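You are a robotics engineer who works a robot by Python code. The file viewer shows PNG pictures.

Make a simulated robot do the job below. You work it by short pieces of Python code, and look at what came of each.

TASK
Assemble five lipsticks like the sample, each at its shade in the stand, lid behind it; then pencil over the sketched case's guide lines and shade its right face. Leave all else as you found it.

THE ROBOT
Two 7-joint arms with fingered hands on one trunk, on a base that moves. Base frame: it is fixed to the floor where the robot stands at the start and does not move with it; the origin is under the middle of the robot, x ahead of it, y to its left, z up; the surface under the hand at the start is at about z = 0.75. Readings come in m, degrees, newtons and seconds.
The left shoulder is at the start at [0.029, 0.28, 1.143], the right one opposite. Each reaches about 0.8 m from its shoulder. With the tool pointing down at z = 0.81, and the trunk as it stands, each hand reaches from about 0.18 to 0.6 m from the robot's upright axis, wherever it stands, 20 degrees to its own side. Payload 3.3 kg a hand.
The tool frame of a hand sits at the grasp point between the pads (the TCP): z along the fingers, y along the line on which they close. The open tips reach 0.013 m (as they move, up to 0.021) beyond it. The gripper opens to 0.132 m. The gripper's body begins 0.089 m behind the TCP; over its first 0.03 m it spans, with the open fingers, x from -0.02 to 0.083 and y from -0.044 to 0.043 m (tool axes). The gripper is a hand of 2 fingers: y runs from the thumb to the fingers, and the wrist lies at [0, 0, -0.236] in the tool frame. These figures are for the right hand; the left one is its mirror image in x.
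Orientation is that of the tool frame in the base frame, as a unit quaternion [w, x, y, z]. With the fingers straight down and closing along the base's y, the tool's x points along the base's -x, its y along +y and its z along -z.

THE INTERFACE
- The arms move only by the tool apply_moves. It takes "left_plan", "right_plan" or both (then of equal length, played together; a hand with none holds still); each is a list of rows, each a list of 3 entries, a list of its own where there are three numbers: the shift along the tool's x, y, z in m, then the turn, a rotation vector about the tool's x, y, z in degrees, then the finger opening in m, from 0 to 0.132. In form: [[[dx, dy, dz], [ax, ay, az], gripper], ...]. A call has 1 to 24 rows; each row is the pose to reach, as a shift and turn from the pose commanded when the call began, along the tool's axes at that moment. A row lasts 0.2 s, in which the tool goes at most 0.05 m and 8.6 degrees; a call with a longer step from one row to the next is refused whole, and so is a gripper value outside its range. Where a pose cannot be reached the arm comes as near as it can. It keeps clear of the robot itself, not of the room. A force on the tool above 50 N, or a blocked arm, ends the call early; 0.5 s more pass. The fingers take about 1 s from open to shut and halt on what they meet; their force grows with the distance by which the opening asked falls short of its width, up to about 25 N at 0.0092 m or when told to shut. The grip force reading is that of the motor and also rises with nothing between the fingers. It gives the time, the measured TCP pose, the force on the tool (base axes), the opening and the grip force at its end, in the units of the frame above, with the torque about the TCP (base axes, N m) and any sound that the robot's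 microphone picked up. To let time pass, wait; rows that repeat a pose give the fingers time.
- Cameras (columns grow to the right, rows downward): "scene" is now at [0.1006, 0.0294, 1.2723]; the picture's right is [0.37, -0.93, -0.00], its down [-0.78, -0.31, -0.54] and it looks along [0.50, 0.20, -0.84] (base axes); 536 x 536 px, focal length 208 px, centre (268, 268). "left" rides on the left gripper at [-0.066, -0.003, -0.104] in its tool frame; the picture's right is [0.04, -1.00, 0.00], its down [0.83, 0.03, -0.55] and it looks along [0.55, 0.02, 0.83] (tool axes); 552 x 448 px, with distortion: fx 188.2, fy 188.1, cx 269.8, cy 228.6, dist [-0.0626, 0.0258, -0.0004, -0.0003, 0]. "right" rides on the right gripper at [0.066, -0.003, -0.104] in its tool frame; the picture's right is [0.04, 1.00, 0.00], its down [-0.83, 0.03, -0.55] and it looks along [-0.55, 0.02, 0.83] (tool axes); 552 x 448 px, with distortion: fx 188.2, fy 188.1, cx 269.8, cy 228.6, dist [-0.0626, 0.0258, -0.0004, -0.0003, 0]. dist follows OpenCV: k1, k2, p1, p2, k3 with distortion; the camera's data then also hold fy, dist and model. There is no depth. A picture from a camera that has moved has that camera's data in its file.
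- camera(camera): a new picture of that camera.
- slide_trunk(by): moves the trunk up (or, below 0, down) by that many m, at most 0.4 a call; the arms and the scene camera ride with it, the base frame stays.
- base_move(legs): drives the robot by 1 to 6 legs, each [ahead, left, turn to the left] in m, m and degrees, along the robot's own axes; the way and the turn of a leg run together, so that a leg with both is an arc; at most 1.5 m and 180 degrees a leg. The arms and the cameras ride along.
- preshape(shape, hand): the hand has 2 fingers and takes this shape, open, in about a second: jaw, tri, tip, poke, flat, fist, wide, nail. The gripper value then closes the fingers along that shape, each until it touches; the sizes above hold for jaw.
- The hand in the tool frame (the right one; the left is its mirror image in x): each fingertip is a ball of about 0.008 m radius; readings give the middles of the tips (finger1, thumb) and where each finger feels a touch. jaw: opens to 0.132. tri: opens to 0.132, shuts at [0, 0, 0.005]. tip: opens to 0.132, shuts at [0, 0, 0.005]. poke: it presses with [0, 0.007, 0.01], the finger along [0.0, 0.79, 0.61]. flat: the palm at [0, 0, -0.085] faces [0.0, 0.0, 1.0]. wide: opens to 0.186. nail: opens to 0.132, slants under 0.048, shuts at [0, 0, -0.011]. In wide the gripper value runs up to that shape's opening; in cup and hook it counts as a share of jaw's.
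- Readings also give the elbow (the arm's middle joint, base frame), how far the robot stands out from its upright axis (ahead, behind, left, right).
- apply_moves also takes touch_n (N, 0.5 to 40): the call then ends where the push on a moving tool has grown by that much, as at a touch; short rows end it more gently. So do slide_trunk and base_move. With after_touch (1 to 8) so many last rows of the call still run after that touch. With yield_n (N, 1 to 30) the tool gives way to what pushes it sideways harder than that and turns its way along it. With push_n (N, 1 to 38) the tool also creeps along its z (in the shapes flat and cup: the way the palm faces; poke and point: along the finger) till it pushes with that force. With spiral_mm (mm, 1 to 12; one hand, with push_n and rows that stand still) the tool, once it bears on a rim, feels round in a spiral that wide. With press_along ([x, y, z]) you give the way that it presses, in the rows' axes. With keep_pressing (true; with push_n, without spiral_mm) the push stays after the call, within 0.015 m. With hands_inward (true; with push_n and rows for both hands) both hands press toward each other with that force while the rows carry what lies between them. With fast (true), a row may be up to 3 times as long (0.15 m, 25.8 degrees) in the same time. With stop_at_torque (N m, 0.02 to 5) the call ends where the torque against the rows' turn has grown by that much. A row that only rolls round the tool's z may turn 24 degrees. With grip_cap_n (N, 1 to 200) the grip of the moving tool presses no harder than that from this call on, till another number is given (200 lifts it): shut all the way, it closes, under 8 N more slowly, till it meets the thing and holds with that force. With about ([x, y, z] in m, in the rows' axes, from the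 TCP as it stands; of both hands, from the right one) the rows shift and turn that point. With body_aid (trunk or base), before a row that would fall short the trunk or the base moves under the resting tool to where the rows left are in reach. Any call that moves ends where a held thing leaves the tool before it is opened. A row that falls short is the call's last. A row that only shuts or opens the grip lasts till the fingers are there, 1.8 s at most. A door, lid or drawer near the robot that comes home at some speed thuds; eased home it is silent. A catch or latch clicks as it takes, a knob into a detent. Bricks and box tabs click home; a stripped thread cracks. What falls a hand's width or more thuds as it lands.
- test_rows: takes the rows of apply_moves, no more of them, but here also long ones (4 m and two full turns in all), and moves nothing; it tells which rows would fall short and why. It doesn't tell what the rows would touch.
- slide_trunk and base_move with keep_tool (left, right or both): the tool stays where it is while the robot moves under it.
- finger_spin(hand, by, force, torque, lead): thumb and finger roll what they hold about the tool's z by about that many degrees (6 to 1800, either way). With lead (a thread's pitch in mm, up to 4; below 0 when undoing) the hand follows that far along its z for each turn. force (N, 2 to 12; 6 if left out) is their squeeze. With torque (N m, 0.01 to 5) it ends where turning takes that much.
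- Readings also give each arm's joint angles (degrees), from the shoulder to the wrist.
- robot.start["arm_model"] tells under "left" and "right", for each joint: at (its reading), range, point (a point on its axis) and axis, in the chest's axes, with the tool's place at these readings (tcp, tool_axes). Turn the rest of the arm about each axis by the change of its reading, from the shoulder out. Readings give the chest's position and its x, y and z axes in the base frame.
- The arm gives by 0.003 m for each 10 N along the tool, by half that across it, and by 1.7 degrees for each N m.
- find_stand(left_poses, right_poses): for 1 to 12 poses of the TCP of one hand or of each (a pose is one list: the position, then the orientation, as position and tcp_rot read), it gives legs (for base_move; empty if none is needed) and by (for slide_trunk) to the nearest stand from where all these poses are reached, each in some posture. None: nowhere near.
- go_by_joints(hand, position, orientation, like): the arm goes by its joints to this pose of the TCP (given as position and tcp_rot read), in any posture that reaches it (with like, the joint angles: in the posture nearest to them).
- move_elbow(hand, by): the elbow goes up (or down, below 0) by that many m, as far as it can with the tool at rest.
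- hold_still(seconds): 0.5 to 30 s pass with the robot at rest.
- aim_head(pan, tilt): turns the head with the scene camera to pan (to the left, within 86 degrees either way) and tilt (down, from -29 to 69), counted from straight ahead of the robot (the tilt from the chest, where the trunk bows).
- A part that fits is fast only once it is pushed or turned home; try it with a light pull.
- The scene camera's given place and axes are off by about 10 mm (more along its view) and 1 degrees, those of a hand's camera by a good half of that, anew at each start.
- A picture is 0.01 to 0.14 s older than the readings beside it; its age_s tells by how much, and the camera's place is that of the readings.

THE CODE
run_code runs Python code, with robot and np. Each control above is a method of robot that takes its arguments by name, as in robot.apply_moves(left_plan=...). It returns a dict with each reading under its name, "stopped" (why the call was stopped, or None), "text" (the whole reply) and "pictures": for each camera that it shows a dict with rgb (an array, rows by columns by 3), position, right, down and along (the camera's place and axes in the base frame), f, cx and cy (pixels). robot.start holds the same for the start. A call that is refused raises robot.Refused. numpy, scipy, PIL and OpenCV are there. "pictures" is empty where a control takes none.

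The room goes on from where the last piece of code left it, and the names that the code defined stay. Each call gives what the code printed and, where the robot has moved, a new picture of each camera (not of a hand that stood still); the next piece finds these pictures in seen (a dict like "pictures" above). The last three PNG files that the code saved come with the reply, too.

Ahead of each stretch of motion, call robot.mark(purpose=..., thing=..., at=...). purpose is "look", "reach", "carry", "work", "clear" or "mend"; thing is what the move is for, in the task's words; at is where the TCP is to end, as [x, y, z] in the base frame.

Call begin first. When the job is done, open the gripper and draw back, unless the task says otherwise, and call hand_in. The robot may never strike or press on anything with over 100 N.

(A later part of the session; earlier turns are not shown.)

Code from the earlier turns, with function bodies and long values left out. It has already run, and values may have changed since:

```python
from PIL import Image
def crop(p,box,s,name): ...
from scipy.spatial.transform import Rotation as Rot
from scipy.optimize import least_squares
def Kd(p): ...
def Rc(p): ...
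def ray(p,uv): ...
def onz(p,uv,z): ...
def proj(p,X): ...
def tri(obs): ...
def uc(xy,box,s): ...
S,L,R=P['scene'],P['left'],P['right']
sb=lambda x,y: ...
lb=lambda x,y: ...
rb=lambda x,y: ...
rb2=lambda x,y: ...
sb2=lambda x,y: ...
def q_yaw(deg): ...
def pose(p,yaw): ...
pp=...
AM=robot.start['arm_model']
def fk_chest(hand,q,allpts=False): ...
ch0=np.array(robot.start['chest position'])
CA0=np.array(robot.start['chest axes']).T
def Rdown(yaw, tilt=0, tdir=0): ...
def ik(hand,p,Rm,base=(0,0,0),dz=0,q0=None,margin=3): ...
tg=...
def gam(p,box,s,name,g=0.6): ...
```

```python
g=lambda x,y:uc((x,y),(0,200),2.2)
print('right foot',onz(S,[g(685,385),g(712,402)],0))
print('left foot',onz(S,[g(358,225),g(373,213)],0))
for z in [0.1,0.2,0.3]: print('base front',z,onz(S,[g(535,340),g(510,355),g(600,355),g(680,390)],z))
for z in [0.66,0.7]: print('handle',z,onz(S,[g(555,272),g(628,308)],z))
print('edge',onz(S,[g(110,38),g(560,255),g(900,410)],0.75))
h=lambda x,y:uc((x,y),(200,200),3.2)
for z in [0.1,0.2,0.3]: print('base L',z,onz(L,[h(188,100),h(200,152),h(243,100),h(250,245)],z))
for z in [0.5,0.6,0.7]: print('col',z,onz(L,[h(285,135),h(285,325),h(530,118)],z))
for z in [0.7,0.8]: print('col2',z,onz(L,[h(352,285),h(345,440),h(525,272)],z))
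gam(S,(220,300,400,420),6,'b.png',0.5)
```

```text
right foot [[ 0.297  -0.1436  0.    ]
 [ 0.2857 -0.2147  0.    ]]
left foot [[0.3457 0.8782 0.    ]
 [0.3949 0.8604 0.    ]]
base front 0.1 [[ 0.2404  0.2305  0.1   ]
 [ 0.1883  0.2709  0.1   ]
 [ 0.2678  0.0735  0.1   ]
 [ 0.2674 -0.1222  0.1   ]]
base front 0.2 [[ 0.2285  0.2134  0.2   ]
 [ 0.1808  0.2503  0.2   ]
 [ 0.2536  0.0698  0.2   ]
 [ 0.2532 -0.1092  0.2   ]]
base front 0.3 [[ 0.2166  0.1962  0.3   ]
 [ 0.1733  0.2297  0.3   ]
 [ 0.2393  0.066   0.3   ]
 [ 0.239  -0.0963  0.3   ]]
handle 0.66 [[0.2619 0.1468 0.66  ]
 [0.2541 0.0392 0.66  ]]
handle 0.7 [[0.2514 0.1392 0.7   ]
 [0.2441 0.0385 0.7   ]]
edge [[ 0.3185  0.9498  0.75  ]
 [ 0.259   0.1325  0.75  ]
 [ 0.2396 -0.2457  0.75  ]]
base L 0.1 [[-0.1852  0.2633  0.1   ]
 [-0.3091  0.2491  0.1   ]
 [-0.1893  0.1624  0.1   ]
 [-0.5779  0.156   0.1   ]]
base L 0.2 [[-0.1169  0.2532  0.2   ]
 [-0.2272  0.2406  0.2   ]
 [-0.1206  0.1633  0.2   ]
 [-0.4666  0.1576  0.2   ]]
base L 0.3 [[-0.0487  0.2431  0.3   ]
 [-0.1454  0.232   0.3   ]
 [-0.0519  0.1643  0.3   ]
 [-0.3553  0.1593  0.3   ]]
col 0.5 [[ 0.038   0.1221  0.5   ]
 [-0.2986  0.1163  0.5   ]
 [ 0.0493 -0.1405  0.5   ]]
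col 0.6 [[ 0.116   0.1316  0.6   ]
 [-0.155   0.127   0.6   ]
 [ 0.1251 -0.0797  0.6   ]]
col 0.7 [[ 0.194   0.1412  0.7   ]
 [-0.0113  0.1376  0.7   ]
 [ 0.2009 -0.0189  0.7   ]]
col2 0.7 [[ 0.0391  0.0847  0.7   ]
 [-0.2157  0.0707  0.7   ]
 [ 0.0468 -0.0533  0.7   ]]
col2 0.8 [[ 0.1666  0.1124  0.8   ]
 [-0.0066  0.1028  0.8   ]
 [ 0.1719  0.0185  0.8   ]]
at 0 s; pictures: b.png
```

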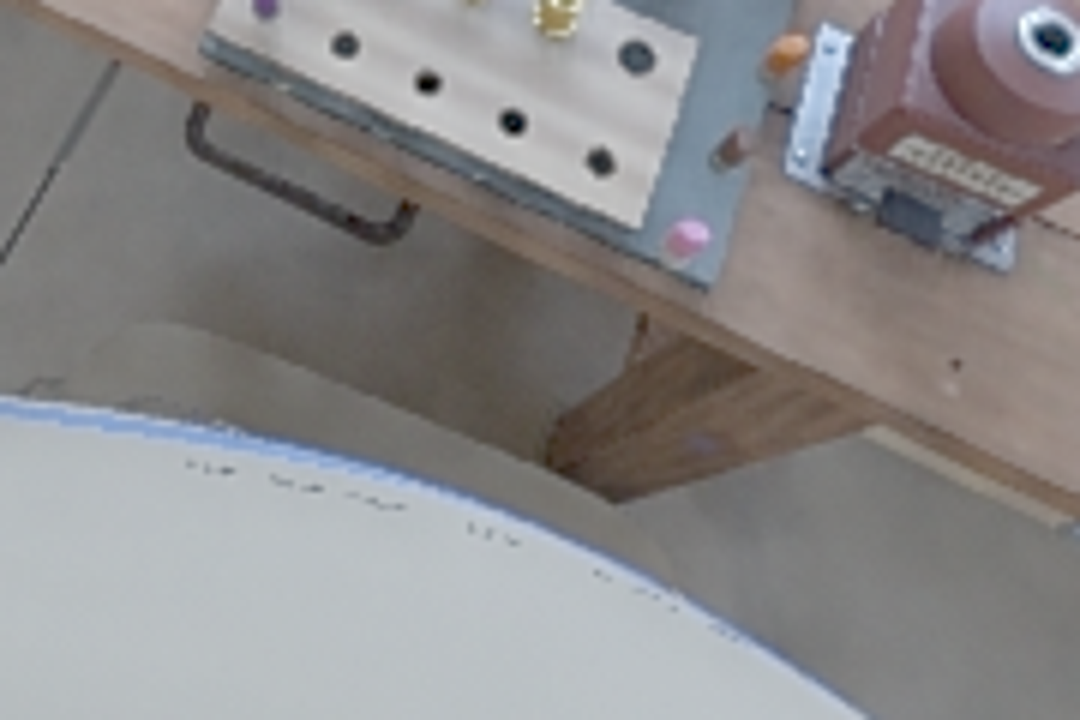

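```python
print('cab corner',tri([(S,g(1003,275)),(R,(118,158))]))
print('lamp base',onz(S,(171,146),0.76))
crop(S,(90,20,230,180),6,'a.png');gam(R,(400,280,552,400),6,'b.png',0.7)
tg={'st_l':(0.59,0.095,0.80),'st_r':(0.58,-0.065,0.80),'st_rf':(0.53,-0.065,0.88),'bpink':(0.265,-0.075,0.78),'bpur':(0.29,0.124,0.79),'bpurH':(0.29,0.124,0.86),'sl1H':(0.345,0.12,0.86),'bred':(0.44,-0.1,0.78),'sl5':(0.635,0.107,0.78),'lidpink':(0.77,0.115,0.79)}
for base in [(0,0,-25),(0,0,-35),(0.03,0.05,-30),(0.04,0.1,-30),(0.04,0.1,-40)]:
  for dz in [0.05,0.1,0.15]:
    print(base,dz,{k:float(round(ik('left',v,Rdown(90),base,dz,margin=6)[1],1)) for k,v in tg.items()})
```

```text
cab corner (array([ 0.3718, -0.2816,  0.8342]), [3.9, 7.5])
lamp base [0.8589 0.8237 0.76  ]
(0, 0, -25) 0.05 {'st_l': 0.0, 'st_r': 14.9, 'st_rf': 0.0, 'bpink': 0.0, 'bpur': 2.3, 'bpurH': 29.2, 'sl1H': 0.1, 'bred': 0.0, 'sl5': 2.9, 'lidpink': 76.4}
(0, 0, -25) 0.1 {'st_l': 0.0, 'st_r': 22.3, 'st_rf': 0.0, 'bpink': 0.0, 'bpur': 0.0, 'bpurH': 11.5, 'sl1H': 0.0, 'bred': 0.0, 'sl5': 10.6, 'lidpink': 85.2}
(0, 0, -25) 0.15 {'st_l': 0.0, 'st_r': 33.1, 'st_rf': 0.0, 'bpink': 0.0, 'bpur': 0.0, 'bpurH': 0.0, 'sl1H': 0.0, 'bred': 0.0, 'sl5': 22.1, 'lidpink': 97.9}
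(0, 0, -35) 0.05 {'st_l': 0.0, 'st_r': 0.0, 'st_rf': 0.0, 'bpink': 0.0, 'bpur': 28.7, 'bpurH': 58.3, 'sl1H': 30.2, 'bred': 0.0, 'sl5': 0.0, 'lidpink': 48.8}
(0, 0, -35) 0.1 {'st_l': 0.0, 'st_r': 0.0, 'st_rf': 0.0, 'bpink': 0.0, 'bpur': 0.0, 'bpurH': 38.8, 'sl1H': 12.5, 'bred': 0.0, 'sl5': 0.0, 'lidpink': 56.4}
(0, 0, -35) 0.15 {'st_l': 0.0, 'st_r': 4.2, 'st_rf': 0.0, 'bpink': 0.0, 'bpur': 0.0, 'bpurH': 11.0, 'sl1H': 0.0, 'bred': 0.0, 'sl5': 0.0, 'lidpink': 68.1}
(0.03, 0.05, -30) 0.05 {'st_l': 0.0, 'st_r': 5.6, 'st_rf': 0.0, 'bpink': 0.0, 'bpur': 5.6, 'bpurH': 32.7, 'sl1H': 10.3, 'bred': 0.0, 'sl5': 0.0, 'lidpink': 52.0}
(0.03, 0.05, -30) 0.1 {'st_l': 0.0, 'st_r': 12.9, 'st_rf': 0.0, 'bpink': 0.0, 'bpur': 0.0, 'bpurH': 14.9, 'sl1H': 0.0, 'bred': 0.0, 'sl5': 0.0, 'lidpink': 60.0}
(0.03, 0.05, -30) 0.15 {'st_l': 0.0, 'st_r': 23.6, 'st_rf': 0.0, 'bpink': 0.0, 'bpur': 0.0, 'bpurH': 0.0, 'sl1H': 0.0, 'bred': 0.0, 'sl5': 1.7, 'lidpink': 71.9}
(0.04, 0.1, -30) 0.05 {'st_l': 0.0, 'st_r': 21.2, 'st_rf': 0.0, 'bpink': 7.2, 'bpur': 0.0, 'bpurH': 8.2, 'sl1H': 0.0, 'bred': 7.8, 'sl5': 0.0, 'lidpink': 56.0}
(0.04, 0.1, -30) 0.1 {'st_l': 0.0, 'st_r': 28.9, 'st_rf': 0.0, 'bpink': 6.9, 'bpur': 0.0, 'bpurH': 0.0, 'sl1H': 0.0, 'bred': 14.9, 'sl5': 0.0, 'lidpink': 64.3}
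(0.04, 0.1, -30) 0.15 {'st_l': 0.0, 'st_r': 40.0, 'st_rf': 5.7, 'bpink': 5.5, 'bpur': 0.0, 'bpurH': 0.0, 'sl1H': 0.0, 'bred': 24.7, 'sl5': 8.9, 'lidpink': 76.4}
(0.04, 0.1, -40) 0.05 {'st_l': 0.0, 'st_r': 0.0, 'st_rf': 0.0, 'bpink': 0.0, 'bpur': 7.0, 'bpurH': 34.2, 'sl1H': 18.9, 'bred': 0.0, 'sl5': 0.0, 'lidpink': 28.5}
(0.04, 0.1, -40) 0.1 {'st_l': 0.0, 'st_r': 0.7, 'st_rf': 0.0, 'bpink': 0.0, 'bpur': 0.0, 'bpurH': 16.3, 'sl1H': 1.8, 'bred': 0.0, 'sl5': 0.0, 'lidpink': 35.7}
(0.04, 0.1, -40) 0.15 {'st_l': 0.0, 'st_r': 11.1, 'st_rf': 0.0, 'bpink': 0.0, 'bpur': 0.0, 'bpurH': 0.0, 'sl1H': 0.0, 'bred': 0.0, 'sl5': 0.0, 'lidpink': 46.7}
at 0 s; pictures: a.png, b.png
```

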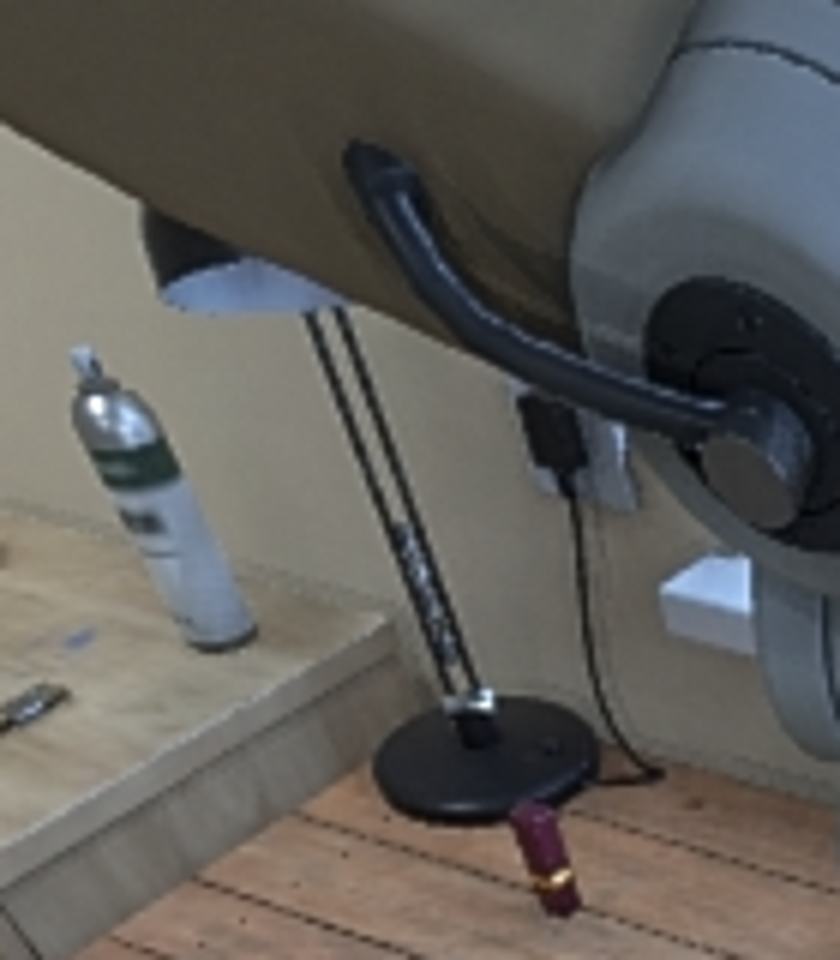

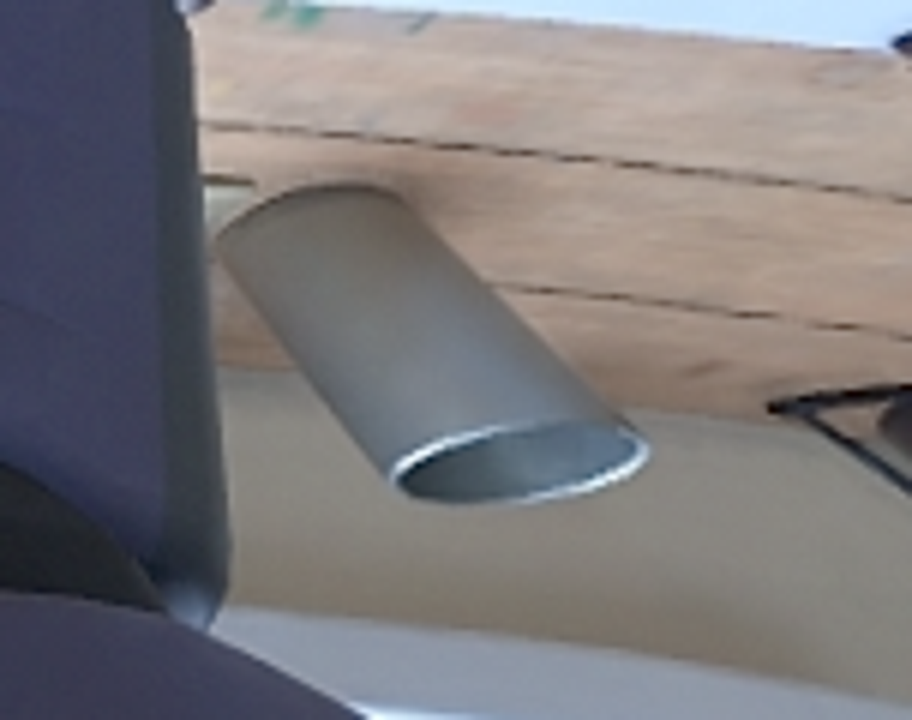

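```python
print('cup',onz(R,uc((310,215),(400,280),6),0.75))
tg={'st_r':(0.582,-0.068,0.79),'st_rf':(0.53,-0.065,0.88),'bpink':(0.265,-0.075,0.78),'bpur':(0.29,0.124,0.79),'bpurH':(0.29,0.124,0.82),'sl1H':(0.345,0.12,0.85),'bred':(0.44,-0.1,0.78),'sl5':(0.635,0.107,0.78),'lidpink':(0.77,0.115,0.79)}
for base in [(0,0,-36),(0.0,0.03,-40),(0.02,0.03,-38),(0.02,0.06,-42),(0.0,0.08,-48),(0.02,0.1,-50)]:
  for dz in [0.1,0.13]:
    print(base,dz,{k:float(round(ik('left',v,Rdown(90),base,dz,margin=6)[1],1)) for k,v in tg.items()}, [float(round(ik('left',tg['lidpink'],Rdown(90,t,0),base,dz,margin=6)[1],1)) for t in (10,20,30)])
```

```text
cup [0.7556 0.3665 0.75  ]
(0, 0, -36) 0.1 {'st_r': 0.0, 'st_rf': 0.0, 'bpink': 0.0, 'bpur': 0.0, 'bpurH': 19.7, 'sl1H': 10.8, 'bred': 0.0, 'sl5': 0.0, 'lidpink': 53.7} [28.7, 4.9, 0.0]
(0, 0, -36) 0.13 {'st_r': 1.0, 'st_rf': 0.0, 'bpink': 0.0, 'bpur': 0.0, 'bpurH': 0.0, 'sl1H': 0.0, 'bred': 0.0, 'sl5': 0.0, 'lidpink': 60.2} [36.0, 13.3, 0.0]
(0.0, 0.03, -40) 0.1 {'st_r': 0.0, 'st_rf': 0.0, 'bpink': 0.0, 'bpur': 0.0, 'bpurH': 18.9, 'sl1H': 12.4, 'bred': 0.0, 'sl5': 0.0, 'lidpink': 46.8} [21.9, 0.0, 0.0]
(0.0, 0.03, -40) 0.13 {'st_r': 0.0, 'st_rf': 0.0, 'bpink': 0.0, 'bpur': 0.0, 'bpurH': 0.0, 'sl1H': 0.0, 'bred': 0.0, 'sl5': 0.0, 'lidpink': 53.0} [29.0, 6.5, 0.0]
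(0.02, 0.03, -38) 0.1 {'st_r': 0.0, 'st_rf': 0.0, 'bpink': 0.0, 'bpur': 0.0, 'bpurH': 20.1, 'sl1H': 15.6, 'bred': 0.0, 'sl5': 0.0, 'lidpink': 40.4} [15.5, 0.0, 0.0]
(0.02, 0.03, -38) 0.13 {'st_r': 0.0, 'st_rf': 0.0, 'bpink': 0.0, 'bpur': 0.0, 'bpurH': 0.0, 'sl1H': 0.0, 'bred': 0.0, 'sl5': 0.0, 'lidpink': 46.6} [22.4, 0.0, 0.0]
(0.02, 0.06, -42) 0.1 {'st_r': 0.0, 'st_rf': 0.0, 'bpink': 0.0, 'bpur': 0.0, 'bpurH': 16.7, 'sl1H': 14.8, 'bred': 0.0, 'sl5': 0.0, 'lidpink': 34.4} [9.7, 0.0, 0.0]
(0.02, 0.06, -42) 0.13 {'st_r': 0.0, 'st_rf': 0.0, 'bpink': 0.0, 'bpur': 0.0, 'bpurH': 0.0, 'sl1H': 0.0, 'bred': 0.0, 'sl5': 0.0, 'lidpink': 40.4} [16.5, 0.0, 0.0]
(0.0, 0.08, -48) 0.1 {'st_r': 0.0, 'st_rf': 0.0, 'bpink': 0.0, 'bpur': 0.0, 'bpurH': 17.7, 'sl1H': 15.5, 'bred': 0.0, 'sl5': 0.0, 'lidpink': 33.8} [9.2, 0.0, 0.0]
(0.0, 0.08, -48) 0.13 {'st_r': 0.0, 'st_rf': 0.0, 'bpink': 0.0, 'bpur': 0.0, 'bpurH': 0.0, 'sl1H': 0.0, 'bred': 0.0, 'sl5': 0.0, 'lidpink': 39.7} [15.9, 0.0, 0.0]
(0.02, 0.1, -50) 0.1 {'st_r': 0.0, 'st_rf': 0.0, 'bpink': 0.0, 'bpur': 0.0, 'bpurH': 16.8, 'sl1H': 19.1, 'bred': 0.0, 'sl5': 0.0, 'lidpink': 21.1} [0.0, 0.0, 0.0]
(0.02, 0.1, -50) 0.13 {'st_r': 0.0, 'st_rf': 0.0, 'bpink': 0.0, 'bpur': 0.0, 'bpurH': 0.0, 'sl1H': 3.2, 'bred': 0.0, 'sl5': 0.0, 'lidpink': 26.8} [3.1, 0.0, 0.0]
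at 0 s; pictures: none, as the robot has not moved
```

```python
import pickle,time
V={}
def q2R(q): return Rot.from_quat([q[1],q[2],q[3],q[0]]).as_matrix()
def snap(name,cam='left',n=6):
    acc=0
    for i in range(n):
        r=robot.camera(camera=cam);p=r['pictures'][cam];acc=acc+p['rgb'].astype(np.float32)
    p=dict(p);p['f32']=acc/n;p['rgb']=np.clip(acc/n+.5,0,255).astype(np.uint8);p['cam']=cam
    p['rd']={k:v for k,v in r.items() if k not in('pictures','text')}
    V[name]=p;return p
for c in ['left','right','scene']: snap(c[0].upper()+'0',c)
print(V['L0']['rd'])
print(V['L0']['position'],L['position'])
robot.mark(purpose='reach',thing='lipstick parts (take a stand from where all are in reach)',at=[0.40,-0.06,1.037])
r=robot.slide_trunk(by=0.13);print(r['text'])
for c in ['left','right','scene']: snap(c[0].upper()+'1',c)
```

```text
{'stopped': None, 'taken': ''}
[0.4376 0.171  1.0124] [0.4376 0.171  1.0124]
time: 2.1
left_position: [0.3706, 0.1736, 1.037]
left_tcp_rot: [-0.002, 0.0, 1.0, 0.0]
left_contact_force: [0.3, 0.8, 1.0]
left_ft_torque: [0.0, -0.02, 0.01]
left_gripper_width: 0.1321
left_gripper_force: 0.1
left_shape: jaw
left_fingertips: [[-0.0002, 0.074, 0.0049], [-0.0001, -0.0745, 0.0052]]
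left_joint angles: [111.6, 21.4, -102.9, 105.9, -79.8, 17.3, -96.1]
left_elbow: [0.2875, 0.3605, 1.3683]
right_position: [0.3909, -0.1237, 1.0456]
right_tcp_rot: [-0.001, 0.0, 1.0, -0.001]
right_contact_force: [0.4, 0.1, 0.9]
right_ft_torque: [0.02, 0.03, 0.01]
right_gripper_width: 0.1321
right_gripper_force: 0.0
right_shape: jaw
right_fingertips: [[0.0001, 0.0741, 0.0049], [-0.0003, -0.074, 0.0056]]
right_joint angles: [109.7, 11.2, -99.5, 92.6, -83.5, 18.4, 80.9]
right_elbow: [0.2993, -0.3073, 1.3653]
trunk travel left (down, up): [-0.555, 0.206]
robot x, y, heading: [-0.0016, 0.0003, -0.1]
stands out: [0.462, 0.28, 0.42, 0.367]
chest position: [0.0071, -0.0003, 1.2719]
chest axes: [[0.9999, 0.0, -0.0143], [0.0, 1.0, -0.0003], [0.0143, 0.0003, 0.9999]]
head pan, tilt: [22.0, 57.3]
at 2 s; pictures: scene, right, left
```

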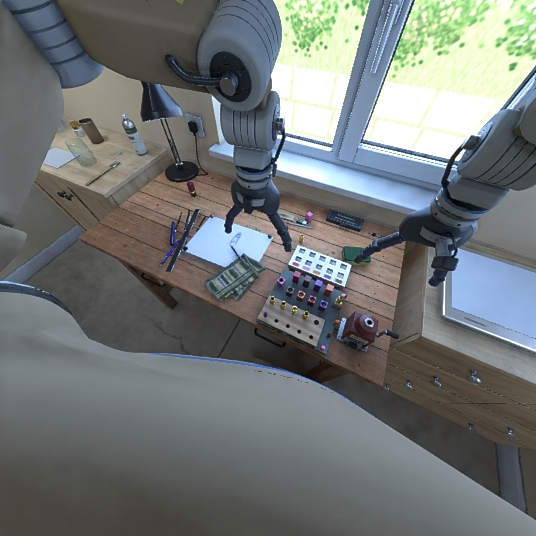

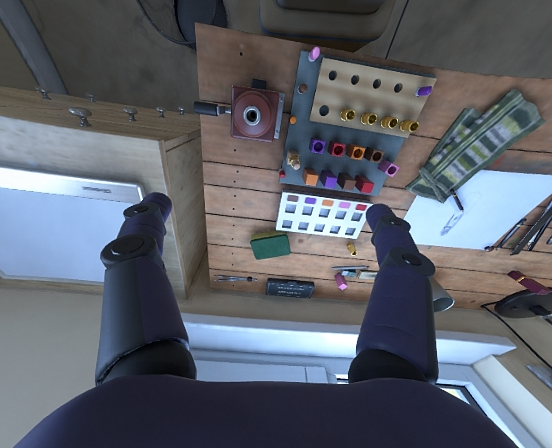

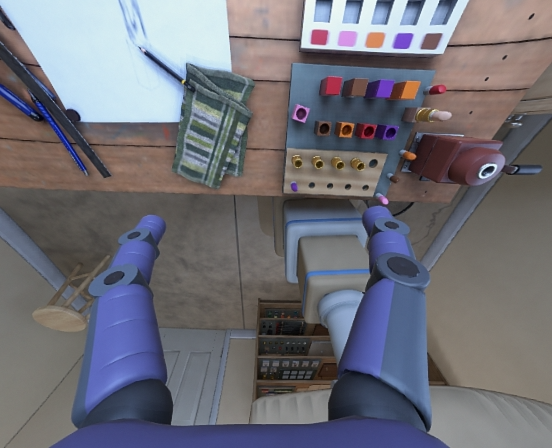

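```python
V['L1']['tcp']=(np.array(r['left_position']),r['left_tcp_rot']);V['R1']['tcp']=(np.array(r['right_position']),r['right_tcp_rot'])
V['L0']['tcp']=(np.array(robot.start['left_position']),robot.start['left_tcp_rot']);V['R0']['tcp']=(np.array(robot.start['right_position']),robot.start['right_tcp_rot'])
last=r
crop(V['L1'],(70,0,240,130),7,'a.png')
gam(V['R1'],(120,0,450,120),3.6,'b.png',0.55)
crop(V['R1'],(240,170,420,310),6,'c.png')
```

```text
at 2 s; pictures: a.png, b.png, c.png
```

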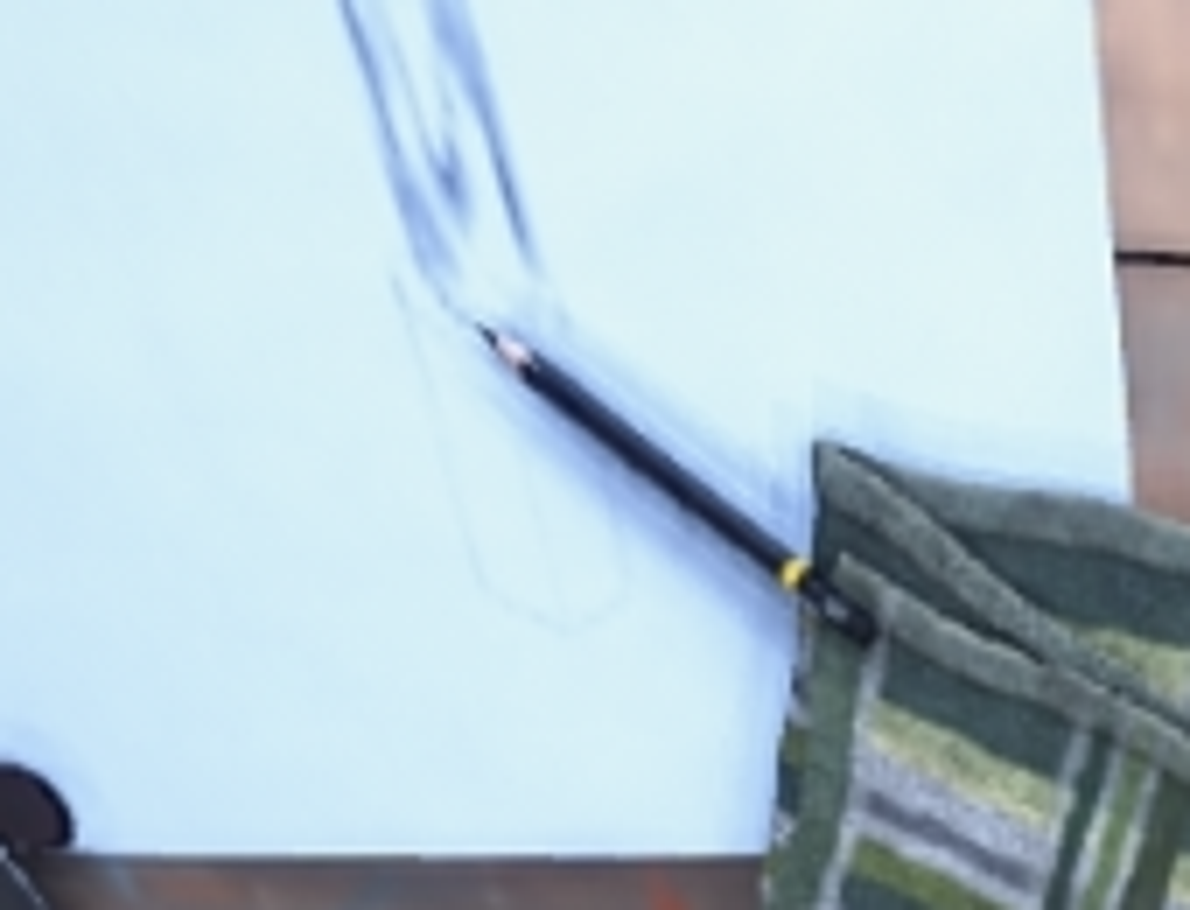

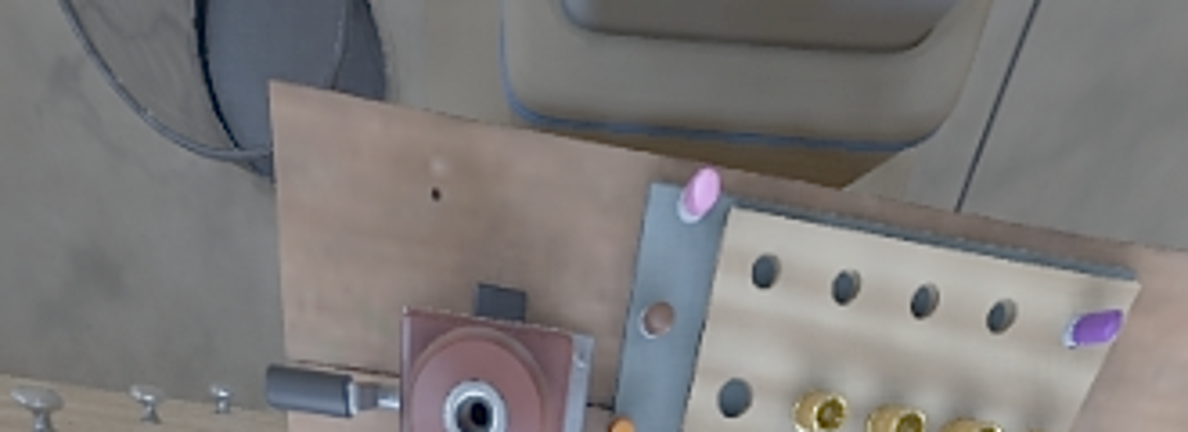

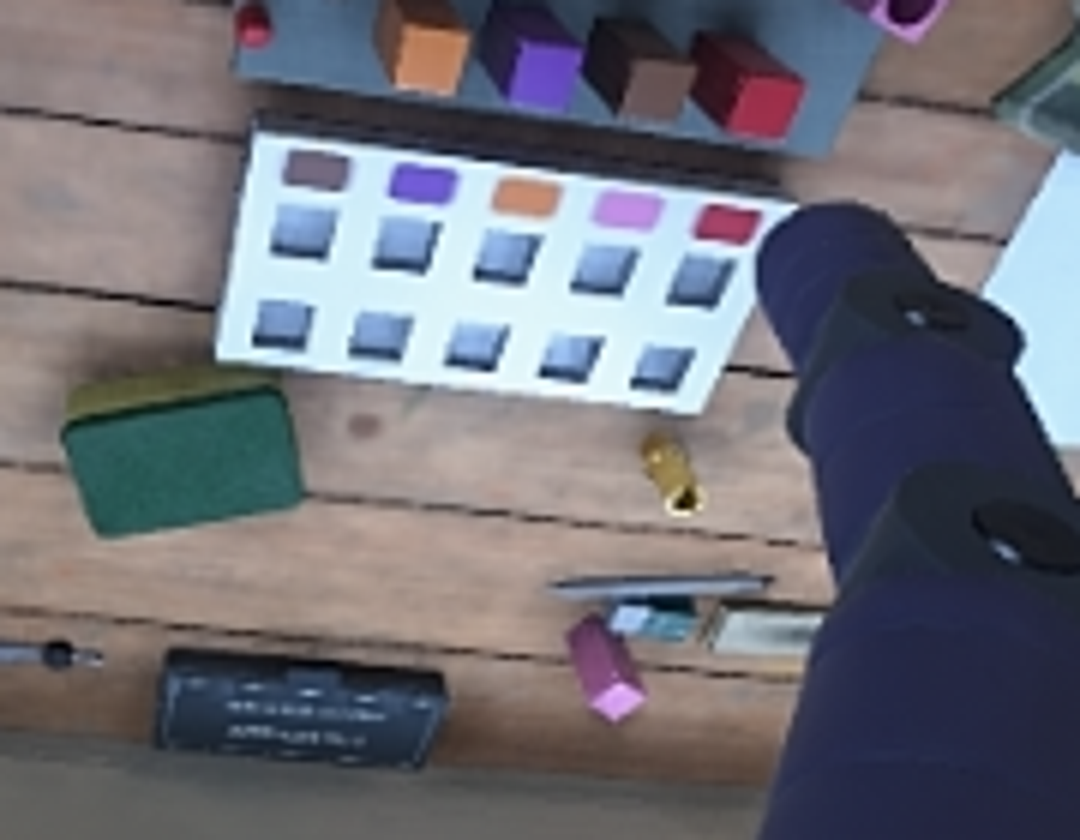

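```python
g=lambda x,y:uc((x,y),(120,0),3.6)
R1=V['R1']
print('bottom',onz(R1,[g(385,90),g(372,10),g(200,10),g(205,80),g(268,178)],0.0))
for z in (0.25,0.3,0.35): print('rim',z,onz(R1,[g(62,5),g(130,105),g(230,157),g(332,85),g(347,10)],z))
for z in (0.1,0.2,0.3): print('base',z,onz(R1,[g(420,100),g(425,10),g(845,187),g(910,150)],z))
for z in (0.6,0.7,0.75): print('col',z,onz(R1,[g(503,50),g(530,118),g(880,148),g(960,90)],z))
gam(V['R1'],(120,0,300,70),6,'b.png',0.45)
```

```text
bottom [[ 0.0247 -0.3299  0.    ]
 [-0.0362 -0.3386  0.    ]
 [-0.0252 -0.5361  0.    ]
 [ 0.027  -0.5452  0.    ]
 [ 0.1083 -0.4864  0.    ]]
rim 0.25 [[ 0.0572 -0.5684  0.25  ]
 [ 0.1115 -0.5297  0.25  ]
 [ 0.1417 -0.4429  0.25  ]
 [ 0.0889 -0.3355  0.25  ]
 [ 0.0433 -0.3151  0.25  ]]
rim 0.3 [[ 0.072  -0.5438  0.3   ]
 [ 0.1233 -0.5074  0.3   ]
 [ 0.1518 -0.4254  0.3   ]
 [ 0.102  -0.3239  0.3   ]
 [ 0.059  -0.3047  0.3   ]]
rim 0.35 [[ 0.0869 -0.5193  0.35  ]
 [ 0.1351 -0.485   0.35  ]
 [ 0.162  -0.4078  0.35  ]
 [ 0.1151 -0.3124  0.35  ]
 [ 0.0746 -0.2942  0.35  ]]
base 0.1 [[ 0.0568 -0.274   0.1   ]
 [-0.0075 -0.2644  0.1   ]
 [ 0.1073  0.2195  0.1   ]
 [ 0.0742  0.2846  0.1   ]]
base 0.2 [[ 0.0823 -0.26    0.2   ]
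 [ 0.0241 -0.2513  0.2   ]
 [ 0.128   0.1865  0.2   ]
 [ 0.098   0.2454  0.2   ]]
base 0.3 [[ 0.1078 -0.246   0.3   ]
 [ 0.0558 -0.2382  0.3   ]
 [ 0.1487  0.1535  0.3   ]
 [ 0.1219  0.2062  0.3   ]]
col 0.6 [[ 0.163  -0.1558  0.6   ]
 [ 0.189  -0.1397  0.6   ]
 [ 0.1932  0.0704  0.6   ]
 [ 0.1692  0.1083  0.6   ]]
col 0.7 [[ 0.1923 -0.1506  0.7   ]
 [ 0.2136 -0.1374  0.7   ]
 [ 0.217   0.0345  0.7   ]
 [ 0.1974  0.0655  0.7   ]]
col 0.75 [[ 0.207  -0.1479  0.75  ]
 [ 0.2259 -0.1362  0.75  ]
 [ 0.229   0.0166  0.75  ]
 [ 0.2115  0.0441  0.75  ]]
at 2 s; pictures: b.png
```

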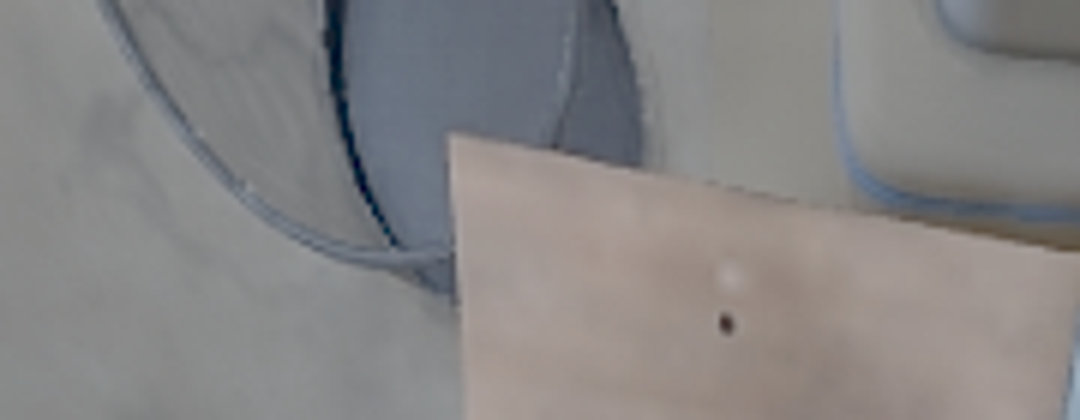

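```python
def snapL(name,n=6):
    p=snap(name,'left',n);p['tcp']=(np.array(last['left_position']),last['left_tcp_rot']);return p
robot.mark(purpose='reach',thing='lipstick parts (take a stand from where all are in reach)',at=[0.376,-0.069,1.037])
last=robot.base_move(legs=[[-0.038,0.085,-48]]);print(last['text'])
snapL('L2');snap('S2','scene');snap('R2','right')
```

```text
time: 4.7
left_position: [0.3764, -0.0681, 1.0366]
left_tcp_rot: [-0.002, 0.408, 0.913, 0.001]
left_contact_force: [0.0, -0.6, -0.6]
left_ft_torque: [0.02, -0.02, 0.0]
left_gripper_width: 0.1321
left_gripper_force: 0.0
left_shape: jaw
left_fingertips: [[-0.0002, 0.074, 0.0049], [-0.0001, -0.0745, 0.0052]]
left_joint angles: [111.7, 21.4, -102.9, 105.8, -79.8, 17.4, -96.2]
left_elbow: [0.4606, 0.1184, 1.3676]
right_position: [0.1684, -0.283, 1.0468]
right_tcp_rot: [-0.002, 0.407, 0.913, 0.0]
right_contact_force: [-0.3, 0.1, 0.7]
right_ft_torque: [-0.01, -0.02, 0.0]
right_gripper_width: 0.1321
right_gripper_force: 0.0
right_shape: jaw
right_fingertips: [[0.0001, 0.0741, 0.0049], [-0.0003, -0.074, 0.0056]]
right_joint angles: [109.8, 11.2, -99.5, 92.5, -83.5, 18.5, 80.8]
right_elbow: [-0.0324, -0.3396, 1.3645]
trunk travel left (down, up): [-0.554, 0.207]
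robot x, y, heading: [-0.0009, 0.0901, -48.1]
stands out: [0.462, 0.285, 0.421, 0.366]
chest position: [0.0041, 0.0853, 1.272]
chest axes: [[0.6678, -0.7442, -0.0142], [0.7443, 0.6678, -0.0006], [0.01, -0.0102, 0.9999]]
head pan, tilt: [22.0, 57.3]
at 5 s; pictures: scene, right, left
```

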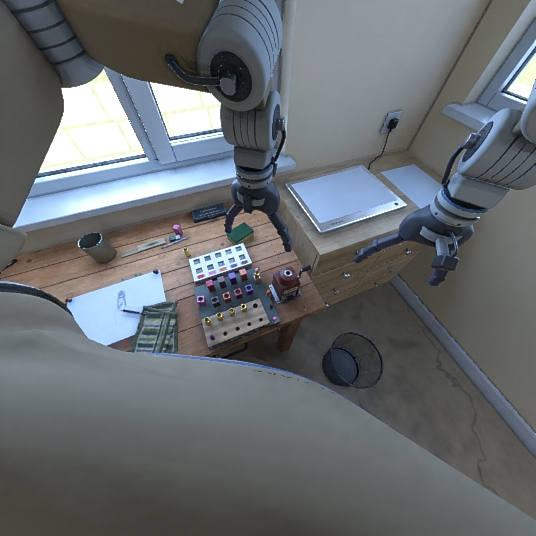

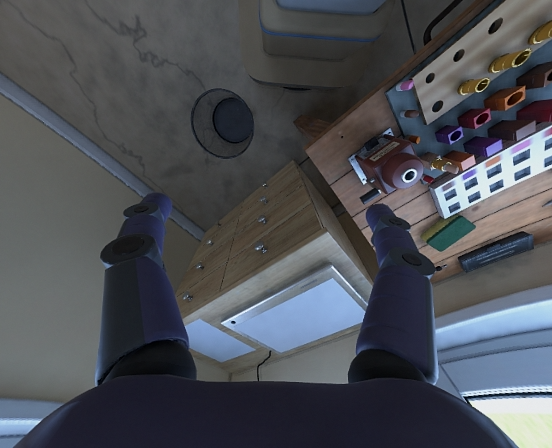

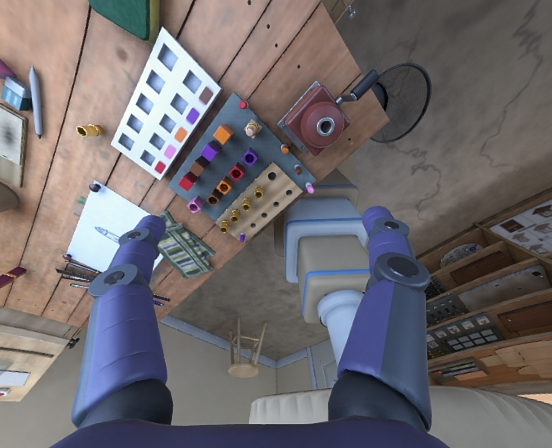

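```python
from scipy.spatial.transform import Slerp
def cur(hand='left'):
    return np.array(last[hand+'_position']),q2R(last[hand+'_tcp_rot'])
GRIP={'left':0.132,'right':0.132}
def mkrows(wps,hand='left',step=0.04,astep=8.0,p0R0=None):
    # wps: list of (pos,R,grip[,nrows]); straight pieces from the measured pose
    p0,R0=cur(hand) if p0R0 is None else p0R0
    rows=[];pp,Rp,gp=p0,R0,GRIP[hand]
    for w in wps:
        p=pp if w[0] is None else np.array(w[0],float);Rm=Rp if w[1] is None else w[1];gq=gp if w[2] is None else w[2]
        ang=np.degrees(Rot.from_matrix(Rp.T@Rm).magnitude())
        n=max(1,int(np.ceil(np.linalg.norm(p-pp)/step)),int(np.ceil(ang/astep)),w[3] if len(w)>3 else 1)
        sl=Slerp([0,1],Rot.from_matrix([Rp,Rm]))
        for i in range(1,n+1):
            t=i/n;pi=pp+(p-pp)*t;Ri=sl(t).as_matrix()
            rows.append([(R0.T@(pi-p0)).tolist(),np.degrees(Rot.from_matrix(R0.T@Ri).as_rotvec()).tolist(),float(gp+(gq-gp)*t)])
        pp,Rp,gp=p,Rm,gq
    return rows
def brief(r,hand='left'):
    Rm=q2R(r[hand+'_tcp_rot']);yaw=np.degrees(np.arctan2(-Rm[1,0],-Rm[0,0]))
    print('t',r['time'],'p',r[hand+'_position'],'yaw %.1f'%yaw,'z',Rm[:,2].round(3),'F',r[hand+'_contact_force'],'w',r[hand+'_gripper_width'],'gf',r[hand+'_gripper_force'],'stop',r['stopped'])
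    known=('time','left_','right_','trunk travel','robot x','stands out','chest','head pan')
    for l in r['text'].split('\n'):
        if not l.startswith(known) or ('touch' in l and l.startswith(hand)): print('   ',l)
def go(wps,hand='left',step=0.04,astep=8.0,test=False,**kw):
    global last
    rows=mkrows(wps,hand,step,astep)
    if test: print(len(rows),robot.test_rows(**{hand+'_plan':rows})['text']);return
    last=robot.apply_moves(**{hand+'_plan':rows},**kw);GRIP[hand]=rows[-1][2];brief(last,hand);return last
go([((0.45,0.0,0.96),Rdown(20),0.09),((0.47,0.05,0.89),Rdown(90),0.045)],test=True)
robot.mark(purpose='reach',thing='brown lipstick base',at=[0.45,0.0,0.96])
go([((0.45,0.0,0.96),Rdown(20),0.09)])
snapL('L3')
robot.mark(purpose='reach',thing='brown lipstick base',at=[0.46,0.05,0.89])
go([((0.46,0.05,0.89),Rdown(90),0.045)])
snapL('L4');print(last['text'])
crop(V['L3'],(0,0,552,448),2,'a.png');crop(V['L4'],(0,0,552,448),2,'b.png')
```

```text
18 every row is in reach
left fingertips at the last pose, as now bent (base frame): [[0.395, 0.05, 0.887], [0.544, 0.05, 0.887]]
t 7.6 p [0.447, -0.0004, 0.9629] yaw 19.8 z [ 0.003 -0.004 -1.   ] F [0.5, 0.8, -0.2] w 0.0878 gf 0.0 stop None
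    left joints allow a turn about the tool's z of: [140.0, -210.0]
t 9.9 p [0.4619, 0.0514, 0.8898] yaw 90.6 z [-0.003 -0.    -1.   ] F [0.1, 0.3, 0.7] w 0.0412 gf 0.1 stop None
    left joints allow a turn about the tool's z of: [200.0, -150.0]
time: 9.9
left_position: [0.4619, 0.0514, 0.8898]
left_tcp_rot: [0.001, 0.711, -0.703, -0.001]
left_contact_force: [0.1, 0.3, 0.7]
left_ft_torque: [0.01, 0.03, 0.01]
left_gripper_width: 0.0412
left_gripper_force: 0.1
left_shape: jaw
left_fingertips: [[-0.0004, 0.0263, 0.0048], [-0.0002, -0.0288, 0.0057]]
left_joint angles: [94.4, 46.5, -116.0, 111.8, -67.3, -5.9, 22.2]
left_elbow: [0.5114, 0.2265, 1.2794]
right_position: [0.1682, -0.2822, 1.0464]
right_tcp_rot: [-0.001, 0.406, 0.914, 0.0]
right_contact_force: [-0.2, -0.3, -0.2]
right_ft_torque: [0.02, 0.02, -0.03]
right_gripper_width: 0.1321
right_gripper_force: 0.0
right_shape: jaw
right_fingertips: [[0.0001, 0.0741, 0.0049], [-0.0003, -0.074, 0.0056]]
right_joint angles: [109.5, 11.2, -99.7, 92.5, -83.4, 18.2, 80.8]
right_elbow: [-0.0301, -0.3358, 1.3655]
left joints allow a turn about the tool's z of: [200.0, -150.0]
trunk travel left (down, up): [-0.554, 0.207]
robot x, y, heading: [-0.0008, 0.09, -48.0]
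stands out: [0.431, 0.286, 0.546, 0.366]
chest position: [0.006, 0.0863, 1.2747]
chest axes: [[0.6686, -0.7435, -0.0136], [0.7436, 0.6686, -0.0012], [0.01, -0.0093, 0.9999]]
head pan, tilt: [22.0, 57.3]
at 10 s; pictures: scene, left, a.png, b.png
```

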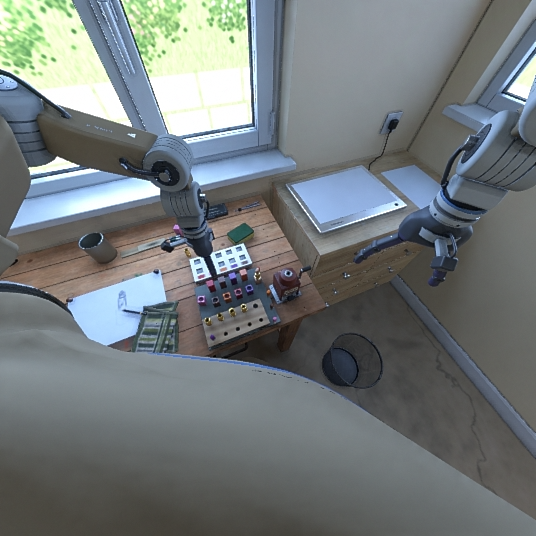

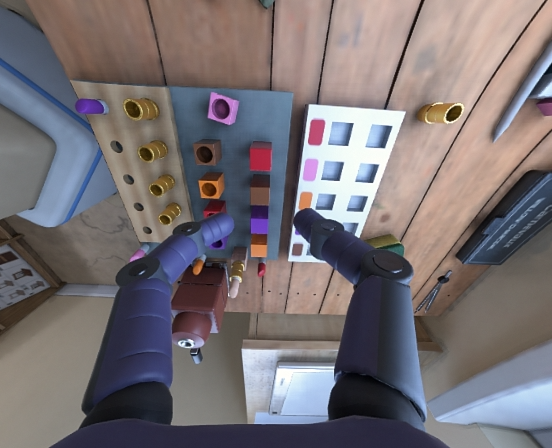

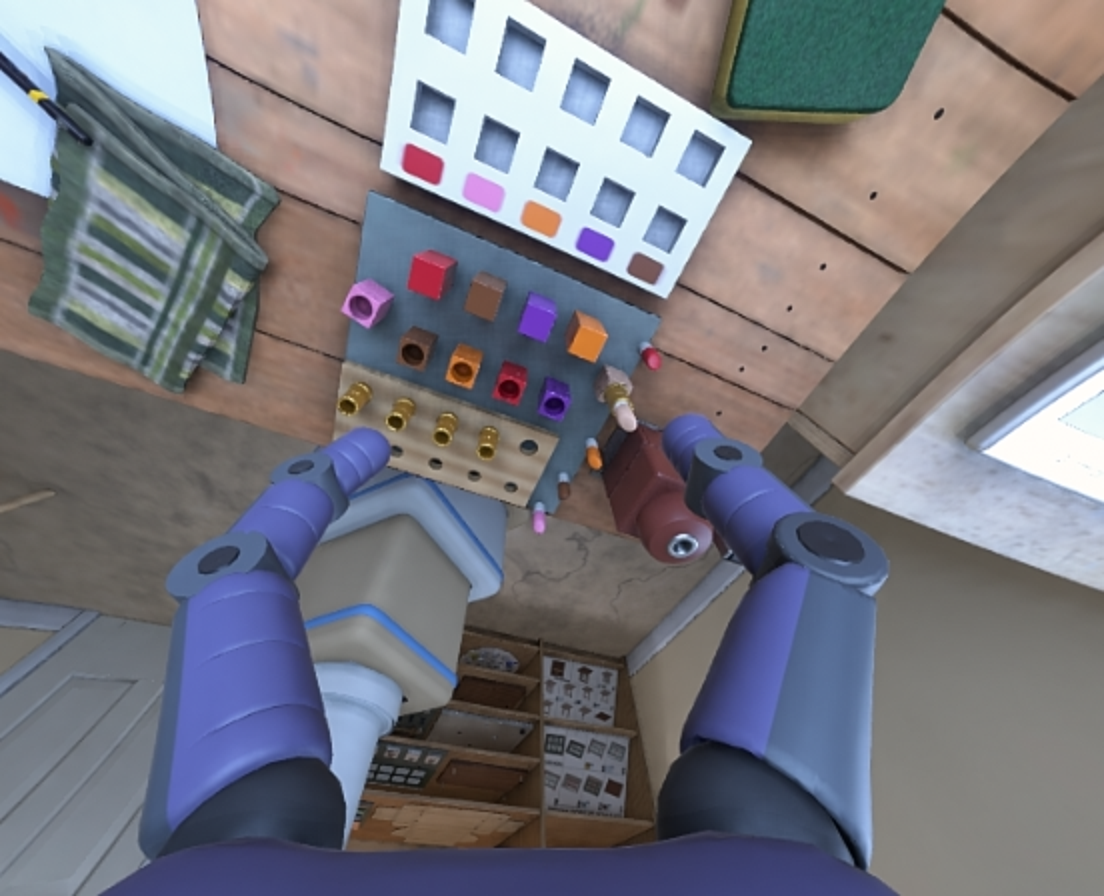

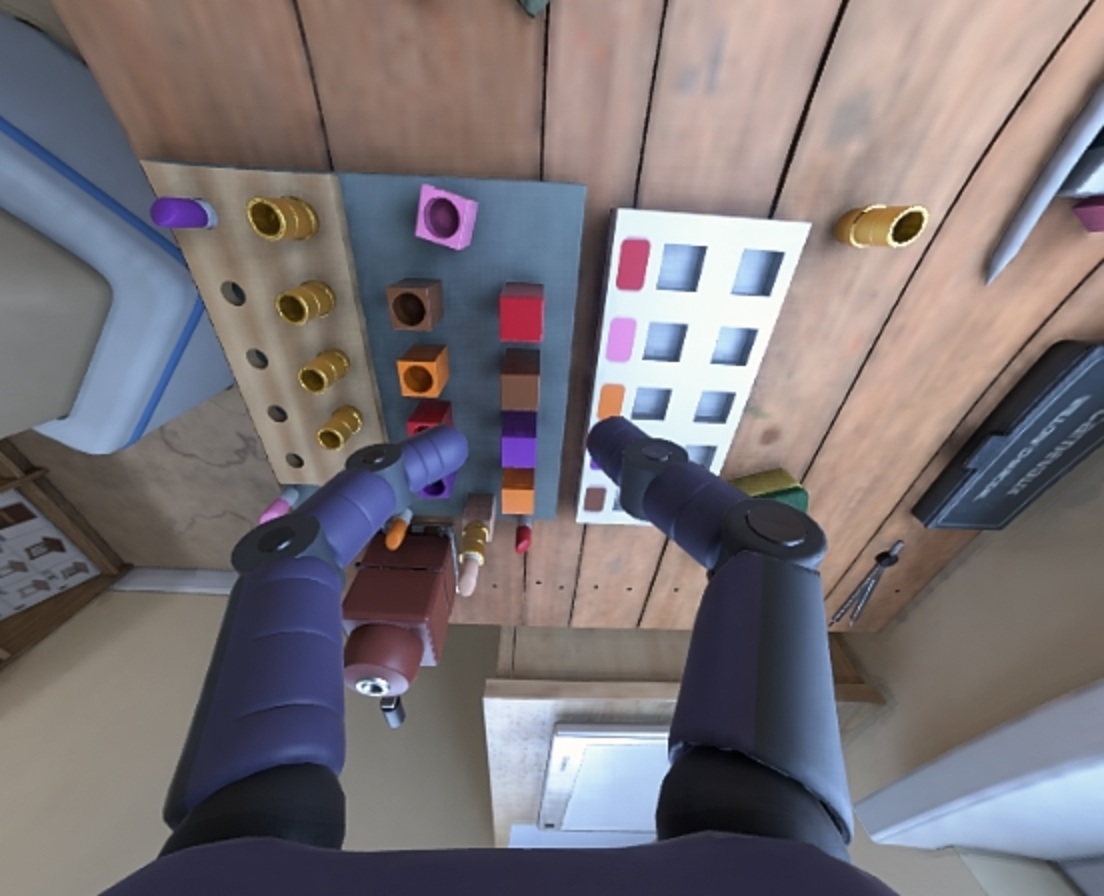

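```python
crop(V['L2'],(90,10,330,250),4.5,'a.png');crop(V['L3'],(160,0,390,275),4,'b.png');crop(V['L4'],(60,70,420,300),3.2,'c.png')
```

```text
at 10 s; pictures: a.png, b.png, c.png
```

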